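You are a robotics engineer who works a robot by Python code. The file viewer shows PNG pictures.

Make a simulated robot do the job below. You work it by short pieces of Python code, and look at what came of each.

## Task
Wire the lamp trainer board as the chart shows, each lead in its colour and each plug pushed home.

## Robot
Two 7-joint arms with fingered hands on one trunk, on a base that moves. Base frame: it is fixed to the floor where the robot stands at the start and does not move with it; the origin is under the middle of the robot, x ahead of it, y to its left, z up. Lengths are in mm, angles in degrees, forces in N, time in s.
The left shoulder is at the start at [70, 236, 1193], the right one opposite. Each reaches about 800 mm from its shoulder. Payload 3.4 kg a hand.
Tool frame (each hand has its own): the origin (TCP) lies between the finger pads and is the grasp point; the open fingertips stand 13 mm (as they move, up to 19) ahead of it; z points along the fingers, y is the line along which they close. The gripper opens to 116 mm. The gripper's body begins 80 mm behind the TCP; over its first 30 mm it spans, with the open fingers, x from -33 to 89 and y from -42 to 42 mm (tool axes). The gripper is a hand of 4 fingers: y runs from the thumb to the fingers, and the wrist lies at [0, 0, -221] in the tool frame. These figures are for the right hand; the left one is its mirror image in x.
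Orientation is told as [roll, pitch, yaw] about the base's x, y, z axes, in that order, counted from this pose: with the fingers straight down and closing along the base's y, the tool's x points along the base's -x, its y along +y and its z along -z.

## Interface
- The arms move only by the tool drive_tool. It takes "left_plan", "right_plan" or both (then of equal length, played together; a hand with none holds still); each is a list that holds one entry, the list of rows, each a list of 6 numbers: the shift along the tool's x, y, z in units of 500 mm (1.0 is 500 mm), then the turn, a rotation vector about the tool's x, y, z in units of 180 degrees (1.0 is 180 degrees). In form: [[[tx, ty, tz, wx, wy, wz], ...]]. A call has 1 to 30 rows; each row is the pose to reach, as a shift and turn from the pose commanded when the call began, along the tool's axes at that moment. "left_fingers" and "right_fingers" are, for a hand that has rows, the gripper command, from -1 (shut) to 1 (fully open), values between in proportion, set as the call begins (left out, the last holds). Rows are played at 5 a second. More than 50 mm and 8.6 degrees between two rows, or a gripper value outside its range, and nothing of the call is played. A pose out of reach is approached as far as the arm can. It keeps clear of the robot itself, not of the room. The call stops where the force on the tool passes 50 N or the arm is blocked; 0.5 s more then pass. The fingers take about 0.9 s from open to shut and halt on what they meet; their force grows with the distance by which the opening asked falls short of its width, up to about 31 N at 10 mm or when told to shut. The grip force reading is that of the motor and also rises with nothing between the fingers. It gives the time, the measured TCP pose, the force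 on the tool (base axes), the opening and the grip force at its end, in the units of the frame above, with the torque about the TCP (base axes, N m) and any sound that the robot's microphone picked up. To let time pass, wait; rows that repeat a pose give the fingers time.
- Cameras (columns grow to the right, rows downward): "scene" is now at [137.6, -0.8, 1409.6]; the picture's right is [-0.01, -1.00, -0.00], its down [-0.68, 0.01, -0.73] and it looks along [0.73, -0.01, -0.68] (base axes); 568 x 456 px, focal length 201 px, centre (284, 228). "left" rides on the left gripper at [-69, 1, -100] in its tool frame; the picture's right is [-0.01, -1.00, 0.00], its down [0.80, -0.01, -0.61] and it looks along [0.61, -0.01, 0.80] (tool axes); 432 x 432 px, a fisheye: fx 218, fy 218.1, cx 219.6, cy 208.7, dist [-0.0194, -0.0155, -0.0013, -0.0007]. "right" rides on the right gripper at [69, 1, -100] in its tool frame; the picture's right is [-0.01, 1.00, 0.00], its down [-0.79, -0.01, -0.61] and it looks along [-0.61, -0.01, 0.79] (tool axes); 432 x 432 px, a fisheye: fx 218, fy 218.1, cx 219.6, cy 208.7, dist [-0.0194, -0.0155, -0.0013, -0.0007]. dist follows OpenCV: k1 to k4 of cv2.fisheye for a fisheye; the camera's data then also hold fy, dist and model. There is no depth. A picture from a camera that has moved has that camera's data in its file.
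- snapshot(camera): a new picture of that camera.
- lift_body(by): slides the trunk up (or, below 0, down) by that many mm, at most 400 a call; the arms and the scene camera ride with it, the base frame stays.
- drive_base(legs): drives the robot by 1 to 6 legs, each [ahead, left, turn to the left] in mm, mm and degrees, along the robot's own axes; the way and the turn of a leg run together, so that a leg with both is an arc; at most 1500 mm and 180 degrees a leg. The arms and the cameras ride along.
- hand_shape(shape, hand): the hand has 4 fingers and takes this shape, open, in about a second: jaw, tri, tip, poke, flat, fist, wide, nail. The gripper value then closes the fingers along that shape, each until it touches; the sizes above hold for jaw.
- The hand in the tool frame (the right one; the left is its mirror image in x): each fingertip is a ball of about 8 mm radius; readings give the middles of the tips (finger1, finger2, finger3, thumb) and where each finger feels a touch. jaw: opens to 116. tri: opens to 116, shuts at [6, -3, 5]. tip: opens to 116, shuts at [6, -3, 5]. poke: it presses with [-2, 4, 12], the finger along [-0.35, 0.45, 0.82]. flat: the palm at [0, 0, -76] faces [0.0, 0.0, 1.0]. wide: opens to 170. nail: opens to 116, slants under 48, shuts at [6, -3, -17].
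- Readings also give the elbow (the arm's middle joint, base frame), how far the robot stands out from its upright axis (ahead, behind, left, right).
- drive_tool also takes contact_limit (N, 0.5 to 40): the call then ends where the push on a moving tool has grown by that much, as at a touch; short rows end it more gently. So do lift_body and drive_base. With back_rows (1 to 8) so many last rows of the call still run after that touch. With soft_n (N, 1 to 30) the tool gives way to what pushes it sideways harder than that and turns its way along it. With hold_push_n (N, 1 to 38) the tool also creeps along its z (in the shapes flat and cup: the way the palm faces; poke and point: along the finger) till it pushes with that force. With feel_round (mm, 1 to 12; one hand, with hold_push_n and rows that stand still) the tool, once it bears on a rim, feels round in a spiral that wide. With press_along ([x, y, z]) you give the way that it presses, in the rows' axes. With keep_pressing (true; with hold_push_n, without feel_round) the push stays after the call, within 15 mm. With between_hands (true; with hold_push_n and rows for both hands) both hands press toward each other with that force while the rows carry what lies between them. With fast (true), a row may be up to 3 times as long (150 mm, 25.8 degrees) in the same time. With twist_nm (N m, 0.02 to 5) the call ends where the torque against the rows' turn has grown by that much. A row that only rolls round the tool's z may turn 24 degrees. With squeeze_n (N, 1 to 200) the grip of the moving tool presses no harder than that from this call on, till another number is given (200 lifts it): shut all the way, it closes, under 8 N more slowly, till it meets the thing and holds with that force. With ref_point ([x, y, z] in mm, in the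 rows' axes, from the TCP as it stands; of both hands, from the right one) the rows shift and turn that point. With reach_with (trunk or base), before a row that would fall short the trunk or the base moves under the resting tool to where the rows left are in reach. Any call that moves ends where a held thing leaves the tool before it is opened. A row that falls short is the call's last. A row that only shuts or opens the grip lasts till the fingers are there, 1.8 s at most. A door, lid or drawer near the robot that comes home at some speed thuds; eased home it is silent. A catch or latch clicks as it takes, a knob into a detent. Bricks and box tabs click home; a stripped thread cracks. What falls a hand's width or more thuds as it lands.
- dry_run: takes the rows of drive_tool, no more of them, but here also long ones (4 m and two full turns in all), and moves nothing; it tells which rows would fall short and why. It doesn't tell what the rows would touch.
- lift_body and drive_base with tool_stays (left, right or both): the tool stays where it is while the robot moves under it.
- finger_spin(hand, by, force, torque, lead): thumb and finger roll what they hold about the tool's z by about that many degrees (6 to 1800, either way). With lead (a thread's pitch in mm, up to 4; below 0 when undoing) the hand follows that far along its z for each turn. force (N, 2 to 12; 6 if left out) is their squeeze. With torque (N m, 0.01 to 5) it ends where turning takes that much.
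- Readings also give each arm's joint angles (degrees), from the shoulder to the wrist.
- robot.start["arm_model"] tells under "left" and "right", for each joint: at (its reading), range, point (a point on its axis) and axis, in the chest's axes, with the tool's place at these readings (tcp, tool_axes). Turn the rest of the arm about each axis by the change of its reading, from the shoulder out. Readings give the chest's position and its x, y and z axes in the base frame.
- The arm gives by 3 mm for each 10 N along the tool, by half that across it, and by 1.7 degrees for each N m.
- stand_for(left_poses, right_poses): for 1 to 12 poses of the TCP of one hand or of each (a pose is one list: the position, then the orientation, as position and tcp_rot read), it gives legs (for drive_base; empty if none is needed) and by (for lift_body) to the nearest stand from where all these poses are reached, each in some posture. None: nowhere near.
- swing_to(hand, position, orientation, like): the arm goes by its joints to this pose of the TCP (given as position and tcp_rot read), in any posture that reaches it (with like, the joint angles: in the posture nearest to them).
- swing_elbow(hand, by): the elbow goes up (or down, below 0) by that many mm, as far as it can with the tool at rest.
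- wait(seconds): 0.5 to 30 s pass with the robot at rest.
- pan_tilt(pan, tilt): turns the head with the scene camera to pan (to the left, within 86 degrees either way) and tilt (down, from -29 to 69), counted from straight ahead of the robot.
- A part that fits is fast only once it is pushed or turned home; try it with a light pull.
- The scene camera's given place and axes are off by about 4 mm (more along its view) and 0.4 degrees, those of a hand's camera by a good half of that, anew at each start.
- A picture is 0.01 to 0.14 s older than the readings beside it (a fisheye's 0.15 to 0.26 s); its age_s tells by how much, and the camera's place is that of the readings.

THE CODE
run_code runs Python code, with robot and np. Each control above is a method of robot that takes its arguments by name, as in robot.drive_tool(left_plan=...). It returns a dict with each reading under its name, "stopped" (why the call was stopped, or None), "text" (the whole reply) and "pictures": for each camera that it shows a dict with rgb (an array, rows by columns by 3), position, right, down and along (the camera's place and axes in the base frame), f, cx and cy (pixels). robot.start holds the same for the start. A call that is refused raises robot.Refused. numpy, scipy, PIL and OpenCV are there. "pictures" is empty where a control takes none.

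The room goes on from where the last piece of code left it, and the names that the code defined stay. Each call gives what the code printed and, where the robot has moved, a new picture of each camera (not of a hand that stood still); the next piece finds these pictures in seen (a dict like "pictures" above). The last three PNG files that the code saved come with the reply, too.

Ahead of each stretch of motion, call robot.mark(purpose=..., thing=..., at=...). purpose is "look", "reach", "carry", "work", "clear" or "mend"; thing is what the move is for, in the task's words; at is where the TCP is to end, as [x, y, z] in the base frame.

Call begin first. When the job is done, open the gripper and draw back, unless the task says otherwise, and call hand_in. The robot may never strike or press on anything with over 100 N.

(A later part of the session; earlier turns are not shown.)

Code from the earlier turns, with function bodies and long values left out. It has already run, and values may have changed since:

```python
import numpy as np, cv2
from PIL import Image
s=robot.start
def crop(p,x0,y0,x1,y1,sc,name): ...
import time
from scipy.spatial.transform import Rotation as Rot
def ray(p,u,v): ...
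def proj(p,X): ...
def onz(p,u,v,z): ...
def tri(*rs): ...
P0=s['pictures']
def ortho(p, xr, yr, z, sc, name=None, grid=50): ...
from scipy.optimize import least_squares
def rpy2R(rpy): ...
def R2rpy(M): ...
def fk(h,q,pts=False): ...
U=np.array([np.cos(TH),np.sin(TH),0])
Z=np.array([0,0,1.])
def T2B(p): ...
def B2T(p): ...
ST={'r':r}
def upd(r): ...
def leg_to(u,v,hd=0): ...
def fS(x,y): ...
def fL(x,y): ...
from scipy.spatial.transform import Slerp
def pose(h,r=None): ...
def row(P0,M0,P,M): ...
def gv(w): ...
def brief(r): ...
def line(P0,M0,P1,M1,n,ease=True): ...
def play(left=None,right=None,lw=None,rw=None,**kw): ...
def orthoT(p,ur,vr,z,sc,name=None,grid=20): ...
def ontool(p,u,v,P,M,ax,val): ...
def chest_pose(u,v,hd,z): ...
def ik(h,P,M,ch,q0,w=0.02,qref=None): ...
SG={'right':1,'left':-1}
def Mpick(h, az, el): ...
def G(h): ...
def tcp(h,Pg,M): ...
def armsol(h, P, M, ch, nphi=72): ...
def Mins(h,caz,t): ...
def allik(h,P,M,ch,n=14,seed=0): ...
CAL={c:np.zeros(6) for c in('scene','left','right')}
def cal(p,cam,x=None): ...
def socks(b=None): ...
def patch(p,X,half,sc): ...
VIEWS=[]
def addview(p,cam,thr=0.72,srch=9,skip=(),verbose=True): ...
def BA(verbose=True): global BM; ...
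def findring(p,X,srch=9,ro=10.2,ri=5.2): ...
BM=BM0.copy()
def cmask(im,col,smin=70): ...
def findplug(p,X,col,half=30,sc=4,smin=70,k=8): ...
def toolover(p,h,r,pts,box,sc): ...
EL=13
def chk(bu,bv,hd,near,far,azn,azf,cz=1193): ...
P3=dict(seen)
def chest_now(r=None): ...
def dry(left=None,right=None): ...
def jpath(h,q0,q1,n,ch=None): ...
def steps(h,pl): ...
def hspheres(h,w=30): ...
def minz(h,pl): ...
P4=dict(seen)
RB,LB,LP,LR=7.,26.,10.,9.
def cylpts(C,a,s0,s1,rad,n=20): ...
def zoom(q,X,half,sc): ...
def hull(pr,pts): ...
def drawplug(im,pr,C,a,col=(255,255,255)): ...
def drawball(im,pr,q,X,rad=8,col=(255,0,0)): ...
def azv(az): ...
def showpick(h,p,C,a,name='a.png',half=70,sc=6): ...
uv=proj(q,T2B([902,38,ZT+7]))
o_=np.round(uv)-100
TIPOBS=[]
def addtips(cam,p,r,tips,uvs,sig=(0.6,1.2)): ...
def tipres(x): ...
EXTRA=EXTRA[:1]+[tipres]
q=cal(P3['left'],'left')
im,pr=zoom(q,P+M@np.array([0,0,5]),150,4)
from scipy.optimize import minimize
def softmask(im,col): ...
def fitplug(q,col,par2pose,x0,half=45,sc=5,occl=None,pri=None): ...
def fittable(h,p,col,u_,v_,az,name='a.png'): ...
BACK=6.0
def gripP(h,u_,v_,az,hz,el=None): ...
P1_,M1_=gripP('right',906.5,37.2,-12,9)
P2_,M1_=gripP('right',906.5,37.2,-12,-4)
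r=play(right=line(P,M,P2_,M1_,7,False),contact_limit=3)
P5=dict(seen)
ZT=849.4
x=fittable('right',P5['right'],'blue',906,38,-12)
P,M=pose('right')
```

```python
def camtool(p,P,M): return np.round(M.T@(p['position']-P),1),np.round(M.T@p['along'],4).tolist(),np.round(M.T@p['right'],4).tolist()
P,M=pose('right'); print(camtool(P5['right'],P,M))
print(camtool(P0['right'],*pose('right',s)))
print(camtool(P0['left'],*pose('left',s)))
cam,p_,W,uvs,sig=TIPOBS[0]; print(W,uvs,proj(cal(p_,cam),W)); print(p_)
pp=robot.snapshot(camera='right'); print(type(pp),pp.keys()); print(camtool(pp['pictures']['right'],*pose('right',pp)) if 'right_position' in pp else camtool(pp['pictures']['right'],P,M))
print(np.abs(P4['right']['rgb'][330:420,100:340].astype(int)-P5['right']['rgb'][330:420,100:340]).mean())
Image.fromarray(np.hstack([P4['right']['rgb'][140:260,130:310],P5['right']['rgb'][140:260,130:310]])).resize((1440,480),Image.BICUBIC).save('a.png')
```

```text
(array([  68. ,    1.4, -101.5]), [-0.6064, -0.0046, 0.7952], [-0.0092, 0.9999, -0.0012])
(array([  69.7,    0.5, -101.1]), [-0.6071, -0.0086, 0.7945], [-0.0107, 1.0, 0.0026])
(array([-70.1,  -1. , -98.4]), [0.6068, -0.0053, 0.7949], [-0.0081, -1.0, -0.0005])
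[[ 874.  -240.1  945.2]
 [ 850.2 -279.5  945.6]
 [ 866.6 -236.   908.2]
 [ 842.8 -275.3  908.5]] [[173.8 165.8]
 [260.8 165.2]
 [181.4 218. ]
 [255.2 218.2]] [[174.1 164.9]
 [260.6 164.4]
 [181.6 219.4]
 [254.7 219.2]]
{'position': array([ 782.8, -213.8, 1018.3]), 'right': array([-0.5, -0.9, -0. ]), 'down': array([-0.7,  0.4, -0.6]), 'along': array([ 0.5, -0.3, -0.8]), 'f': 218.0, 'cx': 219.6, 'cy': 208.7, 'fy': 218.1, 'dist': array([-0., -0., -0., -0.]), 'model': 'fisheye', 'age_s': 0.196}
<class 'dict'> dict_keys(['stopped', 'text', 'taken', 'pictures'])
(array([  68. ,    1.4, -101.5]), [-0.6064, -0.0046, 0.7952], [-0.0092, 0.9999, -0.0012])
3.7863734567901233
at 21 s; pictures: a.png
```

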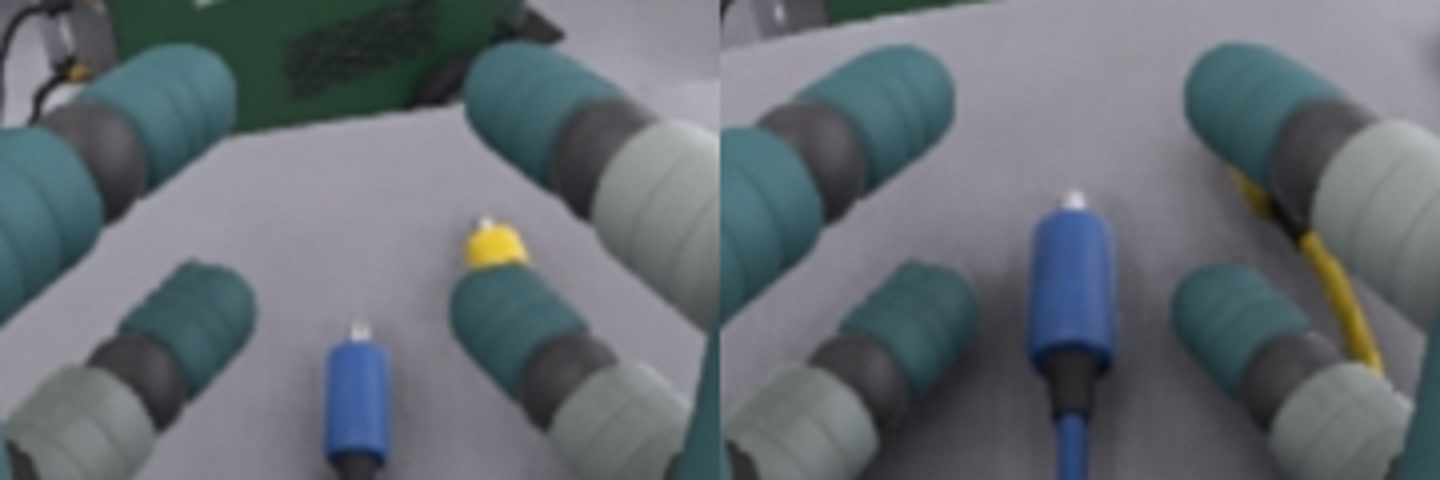

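```python
def orth(al,ri):
    al=np.array(al,float);al/=np.linalg.norm(al);ri=np.array(ri,float);ri-=al*(ri@al);ri/=np.linalg.norm(ri);return np.stack([ri,np.cross(al,ri),al],1)
MOUNT={'right':(np.array([69,1,-100.3]),orth([-0.607,-0.0066,0.795],[-0.01,1,0.0007])),'left':(np.array([-69.3,0.6,-99.7]),orth([0.6068,-0.006,0.7949],[-0.0085,-1,-0.0005]))}
def mounted(p,h,P,M):
    q=dict(p); q['position']=P+M@MOUNT[h][0]; q['right'],q['down'],q['along']=(M@MOUNT[h][1]).T; return q
def est(h,p,r=None):
    P,M=pose(h,r); A=np.stack([p['right'],p['down'],p['along']],1); u_,_,vt=np.linalg.svd(A); M2=u_@vt@MOUNT[h][1].T
    Mm=M@Rot.from_rotvec(Rot.from_matrix(M.T@M2).as_rotvec()/2).as_matrix()
    return (P+p['position']-Mm@MOUNT[h][0])/2,Mm
TIPOBS.clear()
def addtips(h,p,tips,uvs,sig=(0.5,1.0)):
    q=mounted({k:v for k,v in p.items() if k!='rgb'},h,np.zeros(3),np.eye(3)); TIPOBS.append((h,q,np.array(tips,float),np.array(uvs,float),np.array(sig)))
addtips('right',P5['right'],[(19,-22.8,5),(19,22.8,5),(-19,-22.8,5),(-19,22.8,5)],[(174.6,165.2),(260.3,164.6),(181.9,217.9),(254.8,218.1)])
def BA(verbose=True):
    global BM
    nv=len(VIEWS); cams=('scene','left','right')
    def f(x):
        b=x[:13]; sk=socks(b); res=[]
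        for i,vw in enumerate(VIEWS):
            if not vw['ob']: continue
            ci=cams.index(vw['cam'])
            q=cal(vw['p'],vw['cam'],x[13+6*ci:19+6*ci]+x[31+6*i:37+6*i])
            res.append(((proj(q,np.array([sk[k] for k in vw['ob']]))-np.array(list(vw['ob'].values())))/0.25).ravel())
        res.append(x[13:19]/np.array([4,4,6,.4,.4,.4])); res.append(x[19:31]/np.tile([2.,2.,3,.3,.3,.3],2))
        res.append(x[31:]/np.tile([1.1,1.1,1.1,.12,.12,.12],nv))
        for fn in EXTRA: res.append(fn(x))
        return np.concatenate(res)
    x0=np.r_[BM,CAL['scene'],CAL['left'],CAL['right'],np.zeros(6*nv)]
    so=least_squares(f,x0,loss='soft_l1',f_scale=2,max_nfev=25)
    x=so.x; BM=x[:13]
    for i,c in enumerate(cams): CAL[c]=x[13+6*i:19+6*i]
    if verbose:
        print('rms',np.sqrt(np.mean(so.fun**2)),'BM',np.round(BM,2).tolist())
        for c in CAL: print(c,np.round(CAL[c],2).tolist())
    return so
so=BA()
def handcam(h,p):
    P,M=est(h,p); return cal(mounted(p,h,P,M),h),P,M
RB,LB=6.6,25.
q,P,M=handcam('right',P5['right'])
zc=(P+M@G('right'))[2]-1.0
x,im=fitplug(q,'blue',lambda x:(T2B([x[0],x[1],zc]),azv(x[2])),[905,40,-12],sc=8)
C=T2B([x[0],x[1],zc]); print(x,'in tool',M.T@(C-P),'back',(C-(P+M@G('right')))@azv(-12))
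im,pr=zoom(q,C,75,7); drawplug(im,pr,C,azv(x[2]))
for t in[(19,-22.8,5),(19,22.8,5),(-19,-22.8,5),(-19,22.8,5)]: drawball(im,pr,q,P+M@np.array(t),7.5)
Image.fromarray(im).save('a.png')
```

```text
rms 0.310424272234389 BM [502.13, 647.64, 0.31, 899.44, 50.0, 57.99, 163.87, 95.04, 55.0, 205.07, 0.0, 0.0, 0.01]
scene [-1.91, 1.89, 1.26, -0.37, -0.04, 0.08]
left [0.91, -0.43, -5.55, 0.05, -0.06, 0.15]
right [1.41, -1.13, 1.07, -0.32, -0.26, -0.3]
[905.5  38.9 -12.5] in tool [-18.6  -0.2  11.1] back 6.015217926498855
at 21 s; pictures: a.png
```

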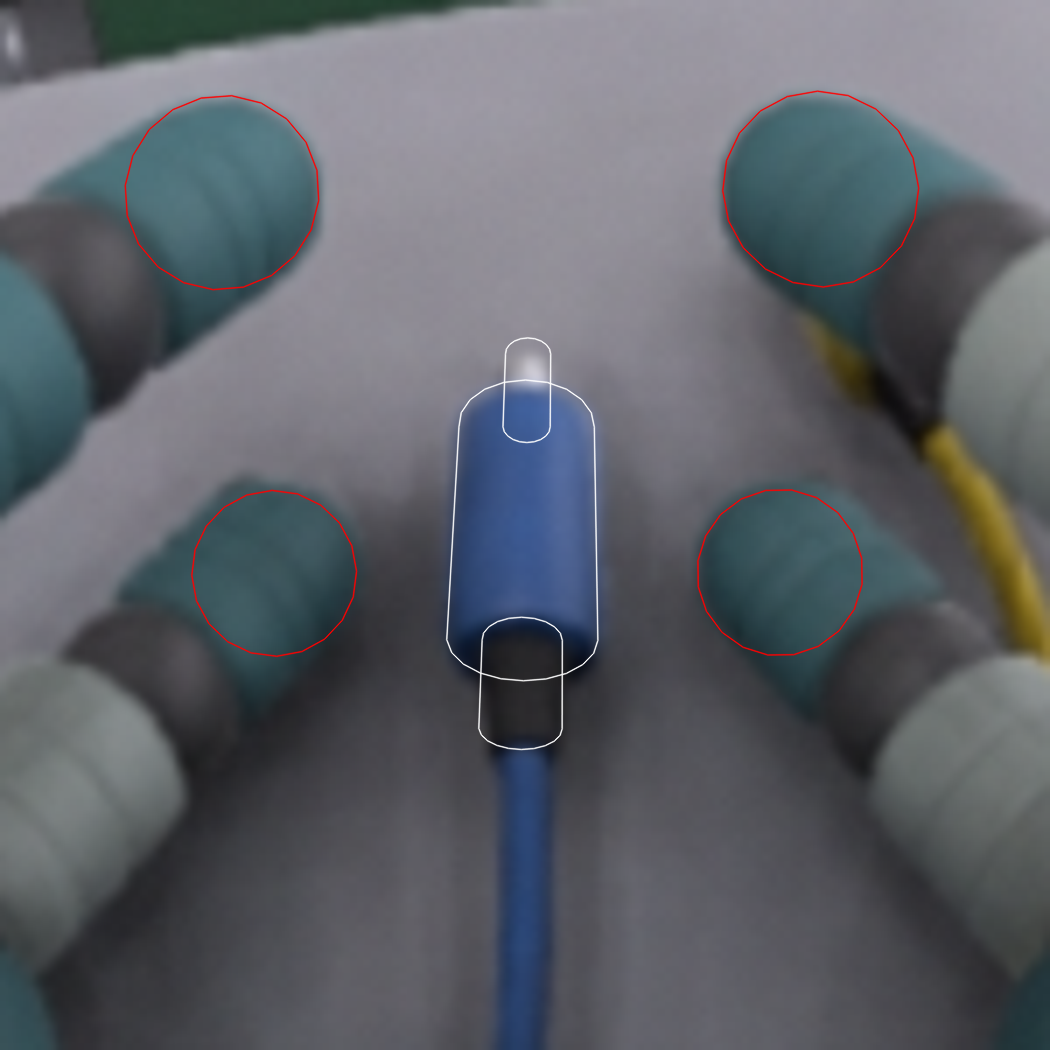

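```python
robot.mark(purpose="reach",thing="far plug of the blue lead",at=list(pose('right')[0]))
r=upd(robot.drive_tool(right_plan=[[[0,0,0,0,0,0]]],right_fingers=-1)); brief(r); print(r['right_fingertips'])
crop(r['pictures']['right'],150,130,290,270,6,'a.png')
P,M=pose('right')
robot.mark(purpose="carry",thing="far plug of the blue lead",at=list(P+Z*45-U*20))
r=play(right=line(P,M,P+Z*45-U*20,M,5)); print(r['right_fingertips'])
```

```text
t 22.4 stopped None
left T [ 720.1  226.4 1139. ] zdir [-0.0, 0.0, -1.0] F [0.7, -0.5, 0.1] w 116.2 g 0.0 q [95.6, 42.9, -66.3, 106.0, -77.6, 115.1, -23.3]
right T [899.6  39.9 876.8] zdir [0.95, -0.21, -0.23] F [0.5, 0.7, 0.8] w 2.9 g 30.8 q [25.5, -6.0, -46.0, 67.0, -57.7, -43.2, 167.5]
  | right_touch: [-, [-18.9, 6.9, 4.8], [-18.5, -7.5, 3.8], -]
[[18.8, 5.0, 2.3], [-19.6, 11.2, 3.4], [-19.5, -11.9, 3.6], [18.8, -4.0, 3.8]]
Traceback (most recent call last):
  File "code28", line 4, in <module>
    crop(r['pictures']['right'],150,130,290,270,6,'a.png')
         ~~~~~~~~~~~~~^^^^^^^^^
KeyError: 'right'
at 22 s; pictures: scene, right
```

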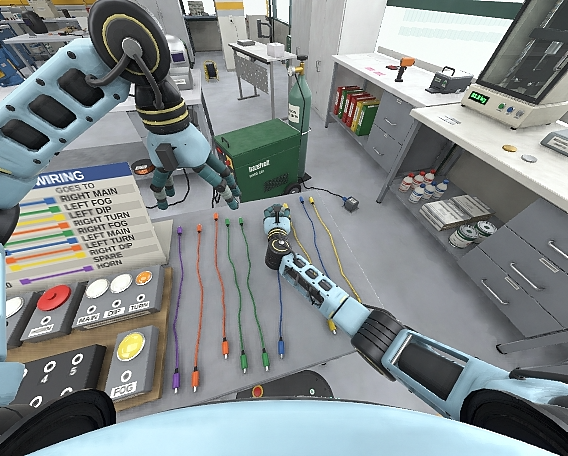

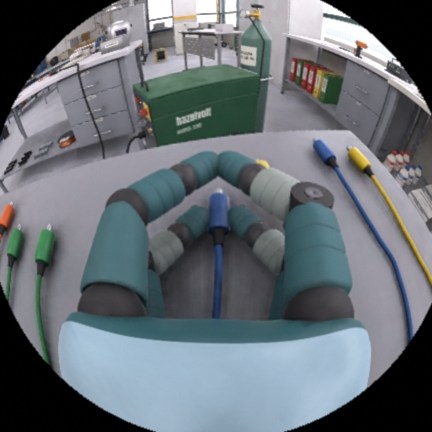

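```python
CMD={}
def spline(P0_,M0,wps,n,ease=True):
    # wps: list of (P,M); smooth path through them, evenly timed by a mixed length
    Ps=np.array([P0_]+[p for p,m in wps]); Ms=[M0]+[m for p,m in wps]
    d=[max(np.linalg.norm(Ps[i+1]-Ps[i])/35,np.degrees(Rot.from_matrix(Ms[i].T@Ms[i+1]).magnitude())/8,0.5) for i in range(len(wps))]
    tt=np.r_[0,np.cumsum(d)]/sum(d)
    from scipy.interpolate import PchipInterpolator
    f=PchipInterpolator(tt,Ps); sl=Slerp(tt,Rot.from_matrix(np.array(Ms)))
    t=np.arange(1,n+1)/n
    if ease: t=0.75*t+0.25*(3*t**2-2*t**3)
    t=np.clip(t,0,1)
    return [(f(a),sl(a).as_matrix()) for a in t]
P,M=pose('right'); g=P+M@G('right')
M1_=Mpick('right',-8,16); M2_=Mpick('right',10,25)
wps=[(tcp('right',g+Z*30-U*12,M1_),M1_),(tcp('right',T2B([790,-90,930]),M2_),M2_)]
pl=spline(P,M,wps,10); print(steps('right',pl),minz('right',pl)); dry(right=pl)
robot.mark(purpose="carry",thing="far plug of the blue lead",at=list(pl[-1][0]))
r=play(right=pl); print(r['right_fingertips'])
```

```text
(np.float64(26.343508899850473), np.float64(2.883361995015858)) [17, 31, 40, 48, 56, 62, 67, 70, 72, 73]
every row is in reach
right fingertips at the last pose, as now bent (base frame): [[728.0, -354.0, 964.0], [713.0, -357.0, 929.0], [716.0, -334.0, 929.0], [730.0, -345.0, 964.0]]
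t 25.1 stopped None
left T [ 719.9  225.2 1139.1] zdir [-0.0, 0.0, -1.0] F [0.2, 0.5, 1.0] w 116.2 g 0.0 q [95.6, 42.9, -66.3, 105.9, -77.6, 115.1, -23.4]
right T [794.4 -88.8 949.2] zdir [0.89, 0.16, -0.42] F [1.3, 0.1, 0.4] w 3.3 g 31.1 q [20.0, 42.1, -37.5, 116.3, 17.1, -42.3, 121.6]
  | right_touch: [-, [-18.6, 7.1, 4.0], [-19.7, -7.3, 3.9], -]
[[18.8, 5.0, 2.3], [-19.6, 11.2, 3.4], [-19.5, -11.9, 3.6], [18.8, -4.4, 2.2]]
at 25 s; pictures: scene, right
```

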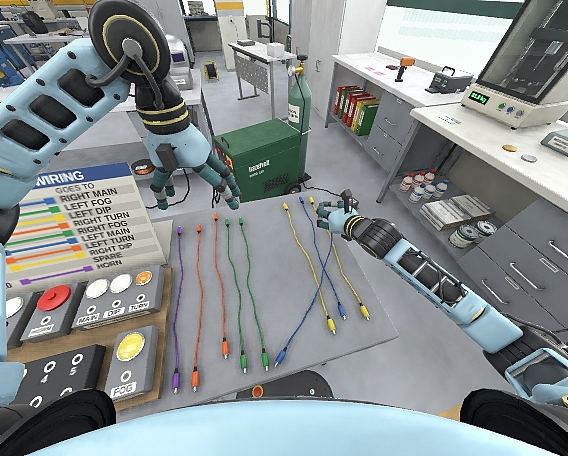

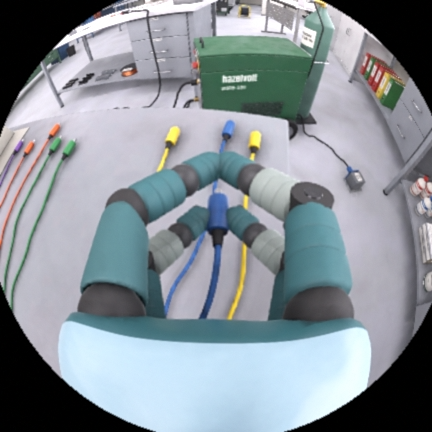

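```python
P6=dict(seen); P6['left']=robot.snapshot(camera='left')['pictures']['left']
crop(P6['right'],170,150,270,270,8,'a.png')
a=orthoT(cal(P6['scene'],'scene'),(400,900),(-180,280),856,2,None,20)
b=orthoT(cal(P6['left'],'left'),(400,900),(-180,280),856,2,None,20)
Image.fromarray(np.hstack([a,b])).save('b.png')
def inhand(h,p,col,x0=(0,0,6,13,0),name=None):
    q=cal(mounted(p,h,np.zeros(3),np.eye(3)),h); sg=SG[h]
    def pp(x):
        a=np.array([sg*np.sin(np.radians(x[3]))*np.cos(np.radians(x[4])),np.sin(np.radians(x[4])),np.cos(np.radians(x[3]))*np.cos(np.radians(x[4]))])
        nrm=np.array([sg*np.cos(np.radians(x[3])),0,-np.sin(np.radians(x[3]))])
        return np.array([-19.3*sg,0,3.8])+nrm*(x[0]-0.8)+np.array([0,x[1],0])+a*x[2],a
    x,im=fitplug(q,col,pp,list(x0),sc=8,pri=lambda x:300*(x[0]/0.5)**2+100*((x[2]-x0[2])/1)**2)
    if name: Image.fromarray(im).save(name)
    return x,pp(x)
print(inhand('right',P6['right'],'blue',name='c.png'))
```

```text
(array([ 0.1, -0.3,  7.5,  5. ,  0.1]), (array([-19.4,  -0.3,  11.3]), array([0.1, 0. , 1. ])))
at 25 s; pictures: a.png, b.png, c.png
```

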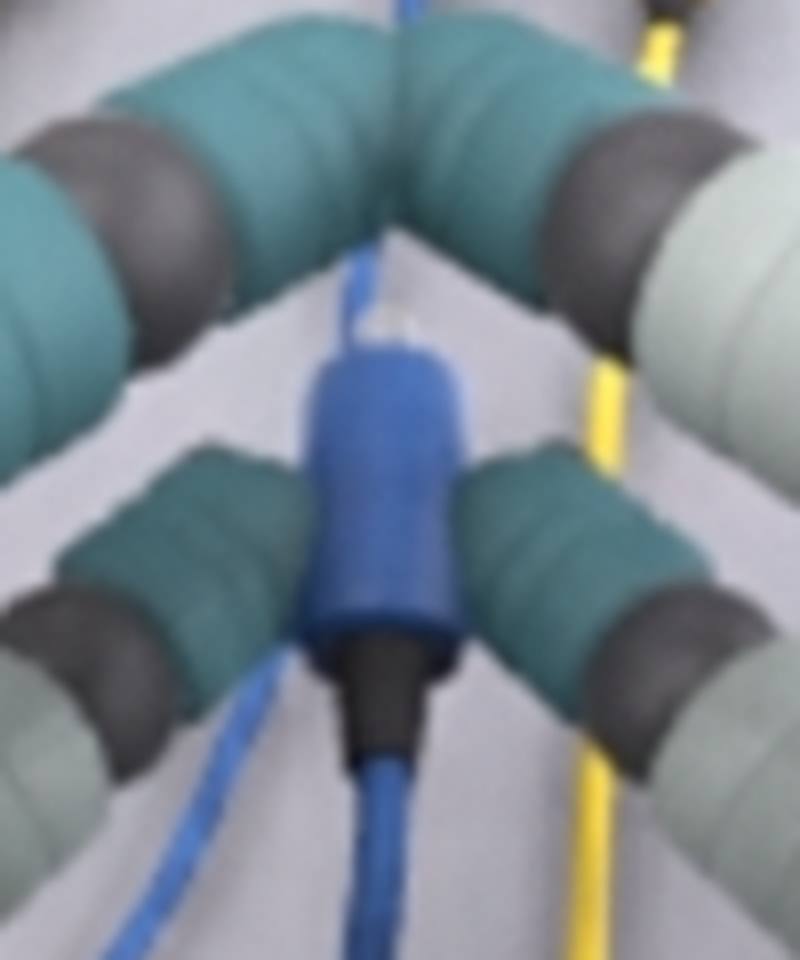

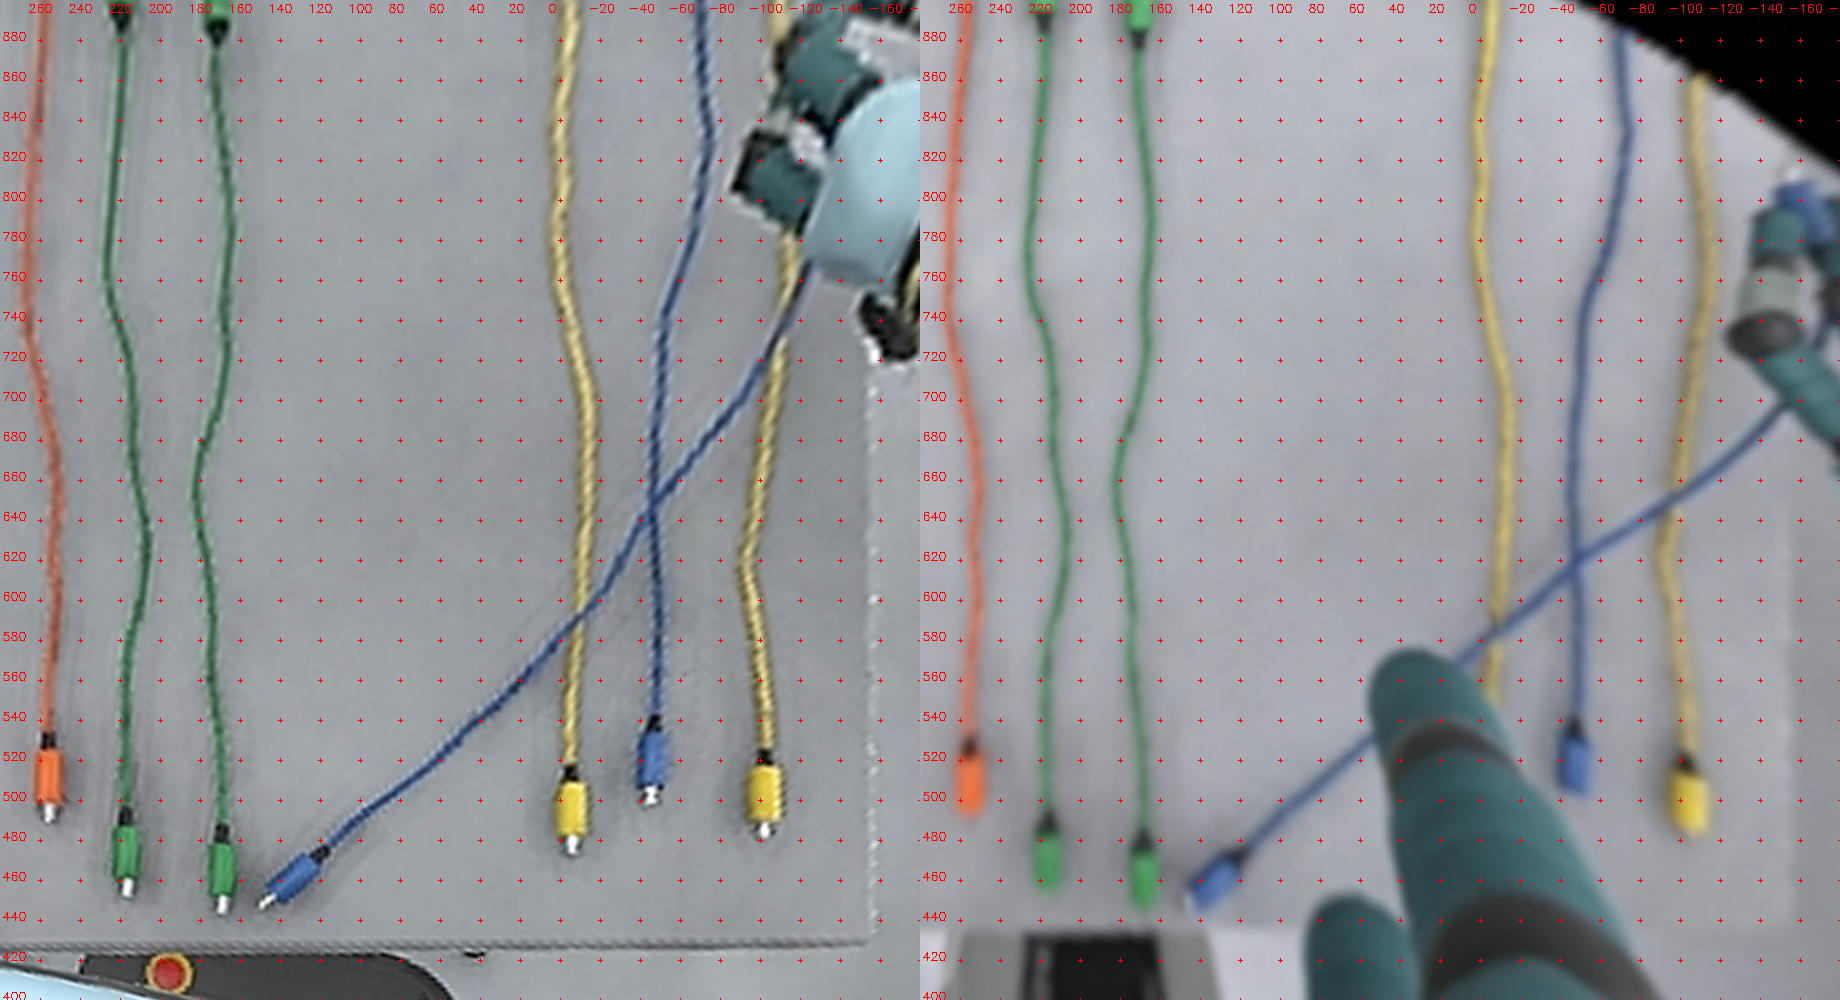

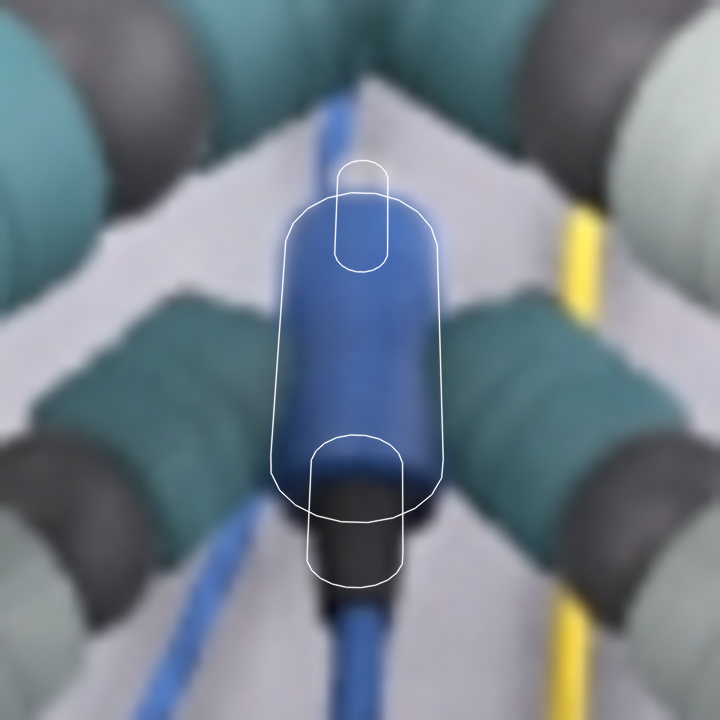

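```python
Ml=Mins('left',90,13); Pl=tcp('left',T2B([680,200,990]),Ml)
sol=allik('left',Pl,Ml,chest_now(),n=16); print(sol)
q0=np.array(ST['r']['left_joint angles'])
for q1 in sol:
    pl=jpath('left',q0,q1,30); print(q1,steps('left',pl),min(minz('left',pl))); print([B2T(p_).round().tolist() for p_,m_ in pl[2::3]]); dry(left=pl)
```

```text
[array([ 65.6,  58.4, -61.9, 127.7,  86.4, -90.3, -99.5]), array([ 65.6,  58.4, -61.9, 127.7, -93.6,  90.3,  80.5])]
[ 65.6  58.4 -61.9 127.7  86.4 -90.3 -99.5] (np.float64(40.766239987192066), np.float64(9.790330470093345)) 124
[[658.0, 150.0, 1147.0], [611.0, 92.0, 1194.0], [598.0, 56.0, 1265.0], [631.0, 39.0, 1327.0], [697.0, 38.0, 1351.0], [771.0, 48.0, 1321.0], [818.0, 69.0, 1242.0], [817.0, 103.0, 1139.0], [765.0, 153.0, 1045.0], [680.0, 220.0, 991.0]]
every row is in reach
left fingertips at the last pose, as now bent (base frame): [[657.0, 22.0, 982.0], [645.0, -13.0, 990.0], [769.0, -57.0, 991.0], [781.0, -22.0, 982.0]]
[ 65.6  58.4 -61.9 127.7 -93.6  90.3  80.5] (np.float64(5.847256565611038), np.float64(3.5759175713317775)) 124
[[716.0, 224.0, 1124.0], [715.0, 223.0, 1107.0], [714.0, 222.0, 1090.0], [712.0, 222.0, 1074.0], [709.0, 221.0, 1059.0], [705.0, 220.0, 1044.0], [700.0, 220.0, 1029.0], [694.0, 220.0, 1016.0], [687.0, 220.0, 1003.0], [680.0, 220.0, 991.0]]
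every row is in reach
left fingertips at the last pose, as now bent (base frame): [[657.0, 22.0, 982.0], [645.0, -13.0, 990.0], [769.0, -57.0, 991.0], [781.0, -22.0, 982.0]]
at 25 s; pictures: scene
```

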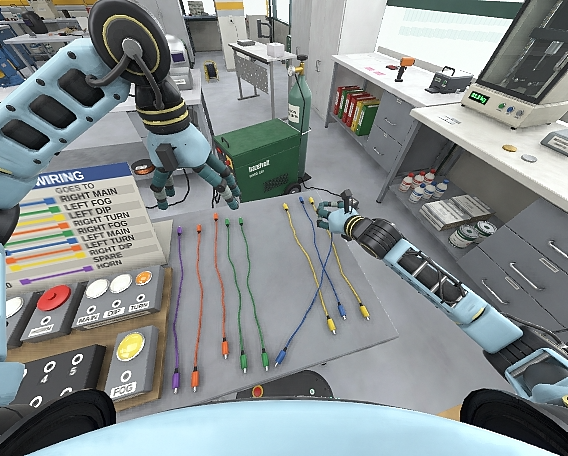

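```python
P,M=pose('right')
Ma=Mpick('right',5,18);Mb=Mpick('right',0,8);Mc=Mpick('right',0,0)
wps=[(tcp('right',T2B([810,-45,1020]),Ma),Ma),(tcp('right',T2B([805,10,1140]),Mb),Mb),(tcp('right',T2B([795,30,1260]),Mc),Mc)]
plr=spline(P,M,wps,20)
P,M=pose('left'); Pl=tcp('left',T2B([680,200,970]),Ml)
pll=line(P,M,Pl,Ml,20)
print(steps('right',plr),steps('left',pll)); dry(left=pll,right=plr)
robot.mark(purpose="carry",thing="blue lead, till its free plug hangs",at=list(plr[-1][0]))
r=play(left=pll,right=plr,lw=34)
```

```text
(np.float64(20.29414410209484), np.float64(1.6913317338710463)) (np.float64(10.806924626575903), np.float64(6.559326823230257))
every row is in reach
left fingertips at the last pose, as now bent (base frame): [[657.0, 22.0, 962.0], [645.0, -13.0, 970.0], [769.0, -57.0, 971.0], [782.0, -22.0, 962.0]]
right fingertips at the last pose, as now bent (base frame): [[755.0, -239.0, 1297.0], [754.0, -245.0, 1259.0], [761.0, -224.0, 1259.0], [757.0, -230.0, 1297.0]]
t 30.4 stopped None
left T [679.4 219.5 970.9] zdir [0.0, -0.23, -0.97] F [0.6, 0.3, -0.2] w 33.1 g 0.1 q [87.0, 62.1, -88.6, 128.9, -90.0, 77.0, 80.9]
right T [ 789.    27.9 1278.1] zdir [1.0, -0.0, -0.0] F [0.2, 0.1, -0.8] w 3.3 g 31.6 q [51.2, 7.3, -40.0, 125.4, -7.4, -81.6, 125.6]
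  | right_touch: [-, [-19.6, 7.2, 4.1], [-19.3, -6.7, 4.3], -]
at 31 s; pictures: scene, right, left
```

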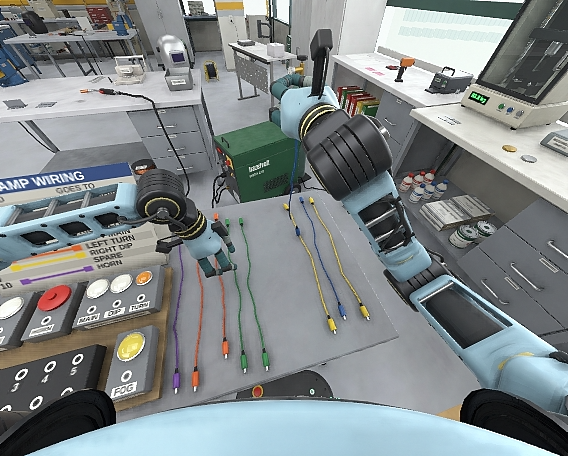

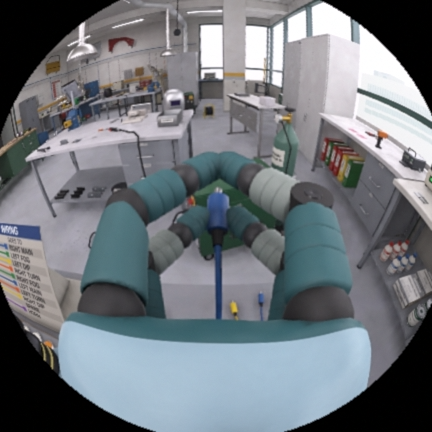

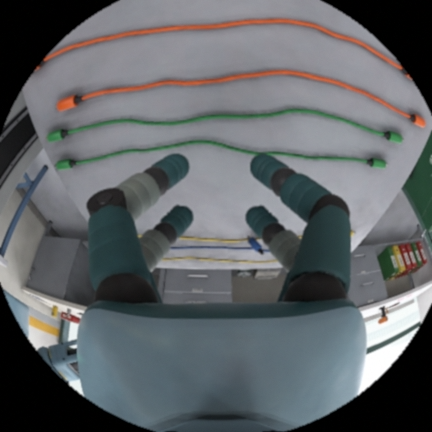

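```python
def snap(c): return robot.snapshot(camera=c)['pictures'][c]
ims=[];ims2=[]
for i in range(3):
    a=snap('left');b=snap('scene'); ims.append(a['rgb'][200:320,190:310]); ims2.append(b['rgb'][130:260,240:360]); time.sleep(0.3)
Image.fromarray(np.vstack([np.hstack(ims),np.hstack(ims2)])).resize((1440,1000),Image.BICUBIC).save('a.png')
P7=dict(left=a,scene=b)
```

```text
at 37 s; pictures: a.png
```

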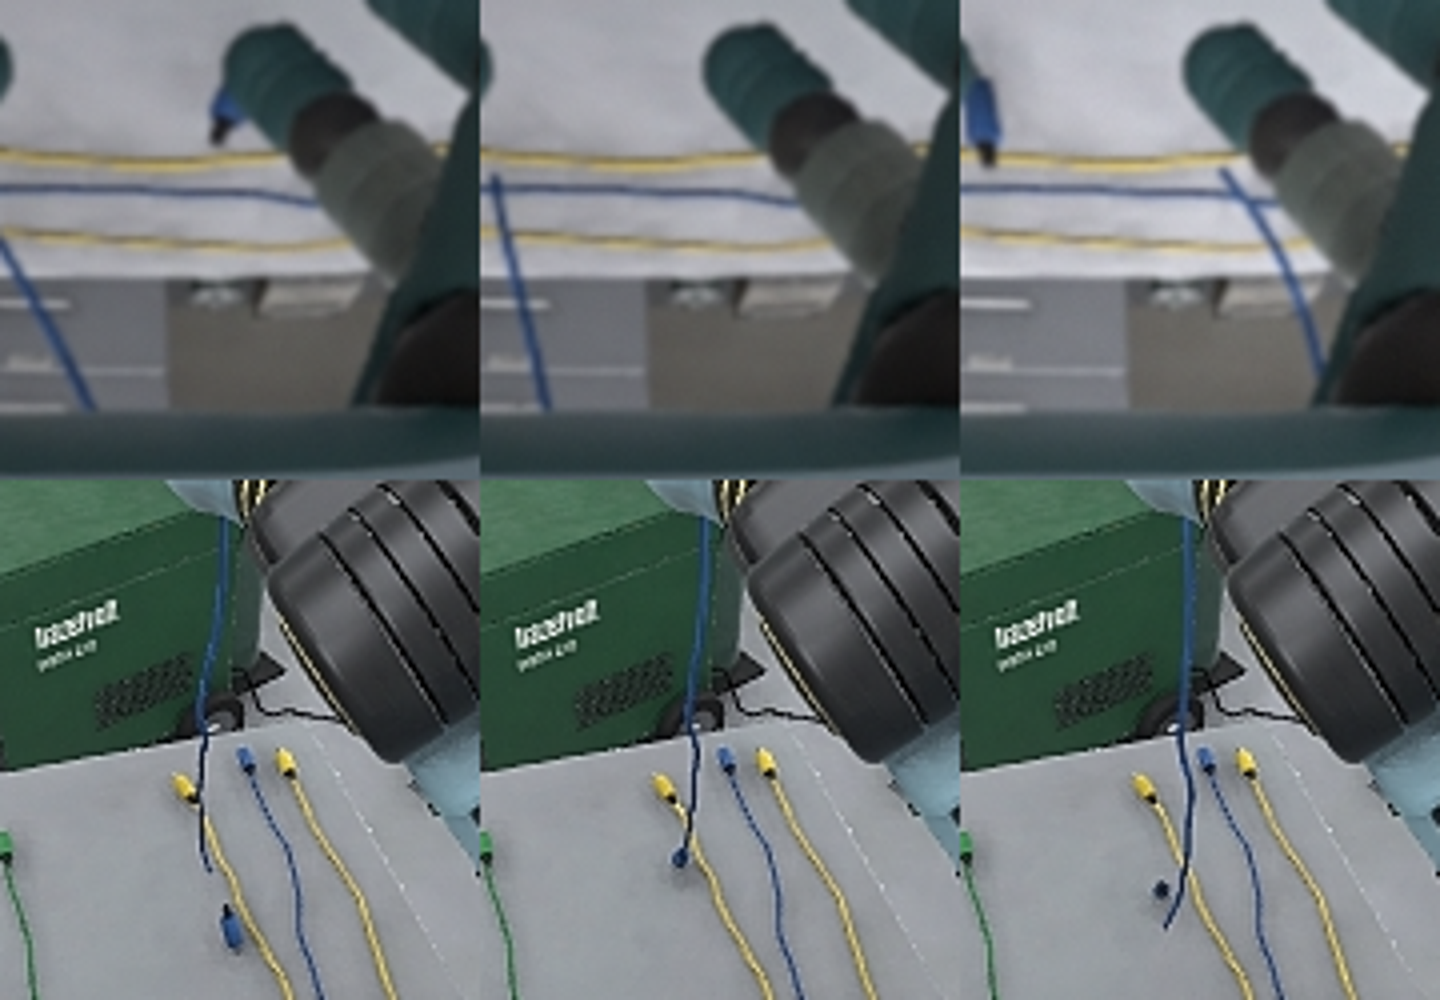

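```python
r=upd(robot.wait(seconds=10)); 
ims=[];ims2=[]
for i in range(4):
    a=snap('left');b=snap('scene'); ims.append(a['rgb'][200:320,170:290]); ims2.append(b['rgb'][130:260,240:360])
Image.fromarray(np.vstack([np.hstack(ims),np.hstack(ims2)])).resize((1440,750),Image.BICUBIC).save('a.png')
P7=dict(left=a,scene=b)
```

```text
at 50 s; pictures: scene, a.png
```

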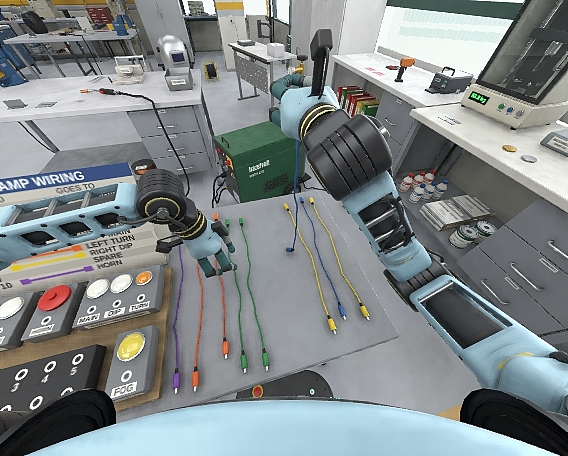

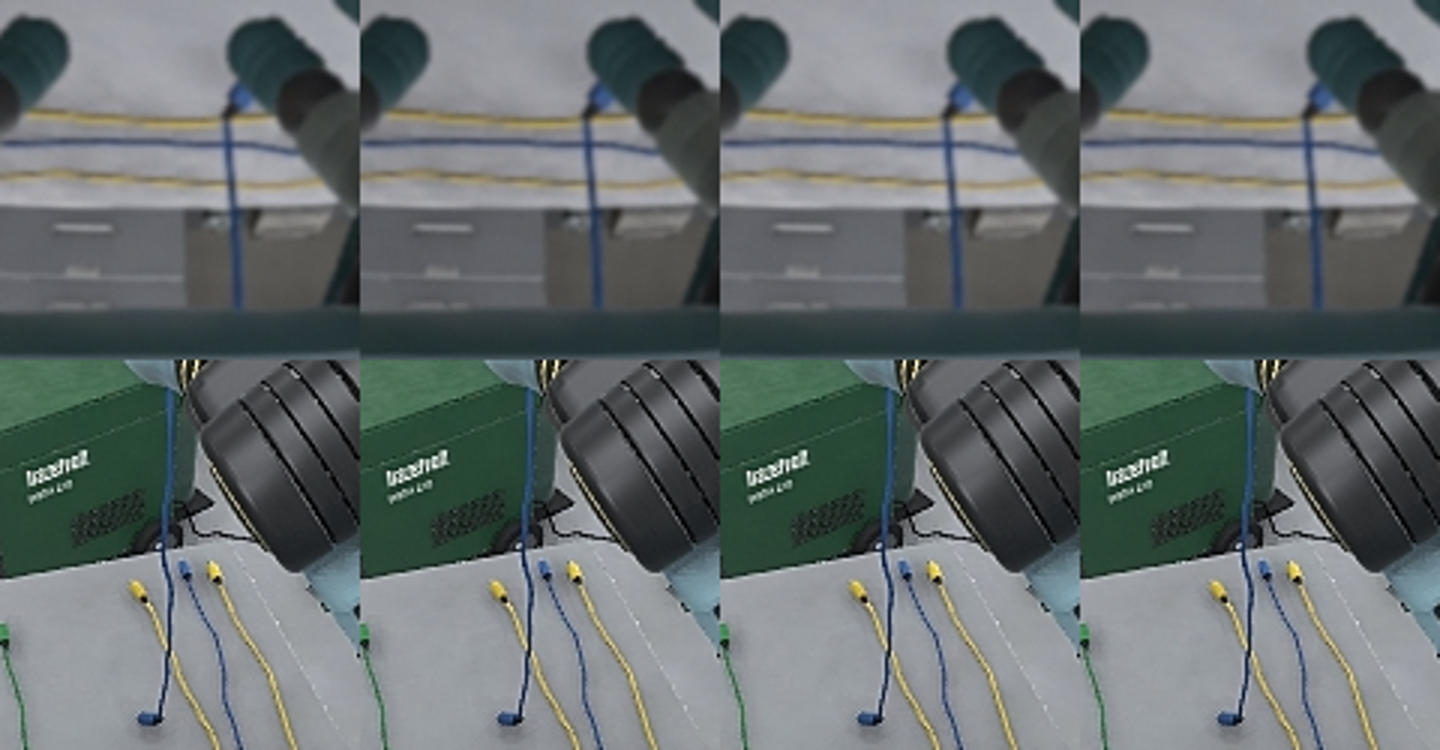

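```python
ql,Pl_,Ml_=handcam('left',P7['left']); qs=cal(P7['scene'],'scene')
crop(P7['left'],225,205,285,265,12,'a.png'); crop(P7['scene'],275,225,315,265,18,'b.png')
X,e=tri(ray(ql,246,238),ray(qs,293.6,249.7)); print(B2T(X),e)
X,e=tri(ray(ql,251,231.5),ray(qs,289.3,249.7)); print(B2T(X),e)
# cable in space: walk the scene picture's cable against the left picture
print(ql['position'],B2T(ql['position']))
```

```text
[721.8  27.6 878.2] [0.5, 0.5]
[728.3  39.5 873.9] [0.9, 0.9]
[ 746.    71.  1056.2] [ 680.6  313.5 1056.2]
at 50 s; pictures: a.png, b.png
```

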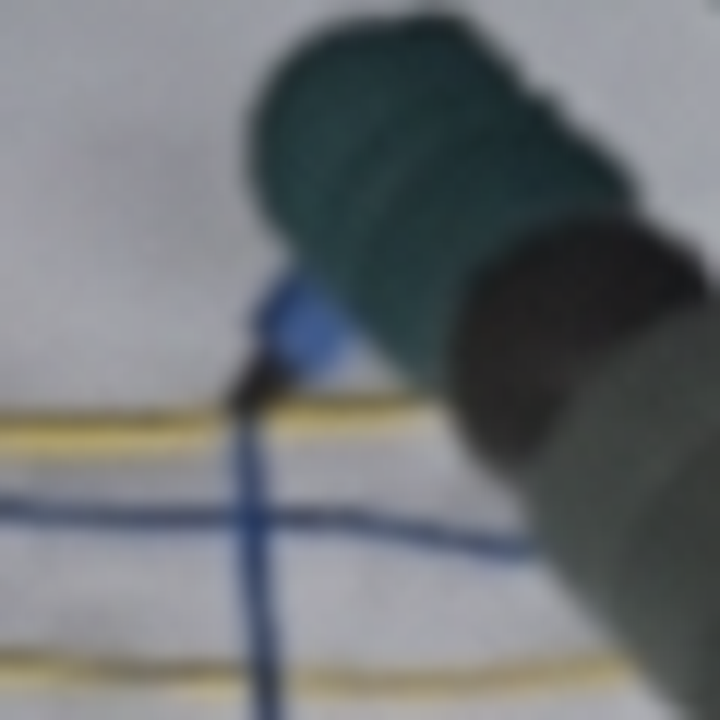

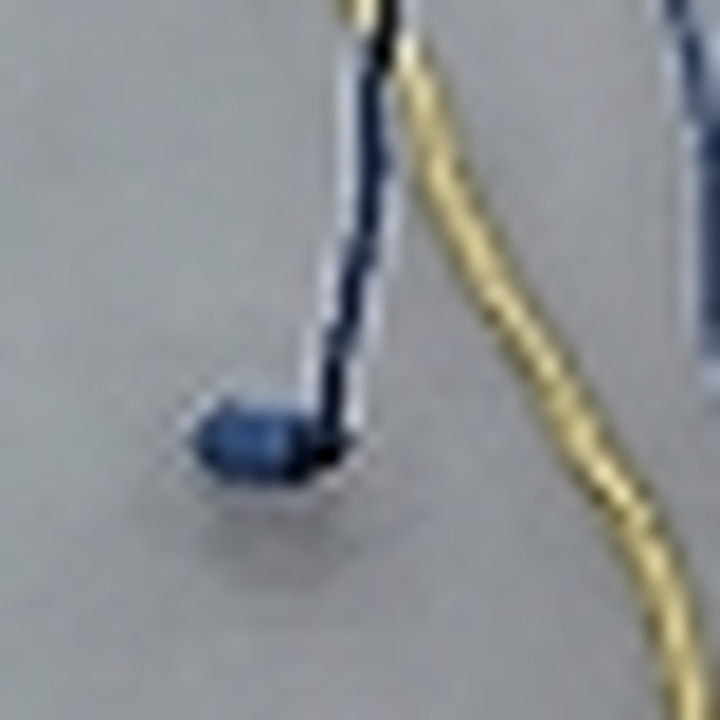

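```python
P,M=pose('right')
robot.mark(purpose="carry",thing="blue lead, till its free plug hangs",at=list(P+Z*35))
r=play(right=line(P,M,P+Z*35,M,10))
ims=[];ims2=[]
for i in range(4):
    a=snap('left');b=snap('scene'); ims.append(a['rgb'][200:320,170:290]); ims2.append(b['rgb'][150:280,240:360])
Image.fromarray(np.vstack([np.hstack(ims),np.hstack(ims2)])).resize((1440,750),Image.BICUBIC).save('a.png')
P7=dict(left=a,scene=b,right=snap('right'))
crop(P7['right'],160,170,280,330,6,'b.png')
```

```text
t 52.7 stopped None
left T [679.5 219.4 971.3] zdir [0.0, -0.23, -0.97] F [-0.3, -0.2, 0.3] w 33.1 g 0.0 q [87.0, 62.0, -88.6, 128.8, -90.0, 77.0, 81.0]
right T [ 787.2   28.9 1314.3] zdir [1.0, -0.01, -0.0] F [-0.5, 0.2, 0.4] w 3.3 g 30.4 q [56.9, 4.4, -37.6, 123.3, -4.4, -85.5, 123.4]
  | right_touch: [-, [-19.6, 7.3, 3.8], [-18.7, -6.7, 4.6], -]
at 58 s; pictures: scene, right, a.png, b.png
```

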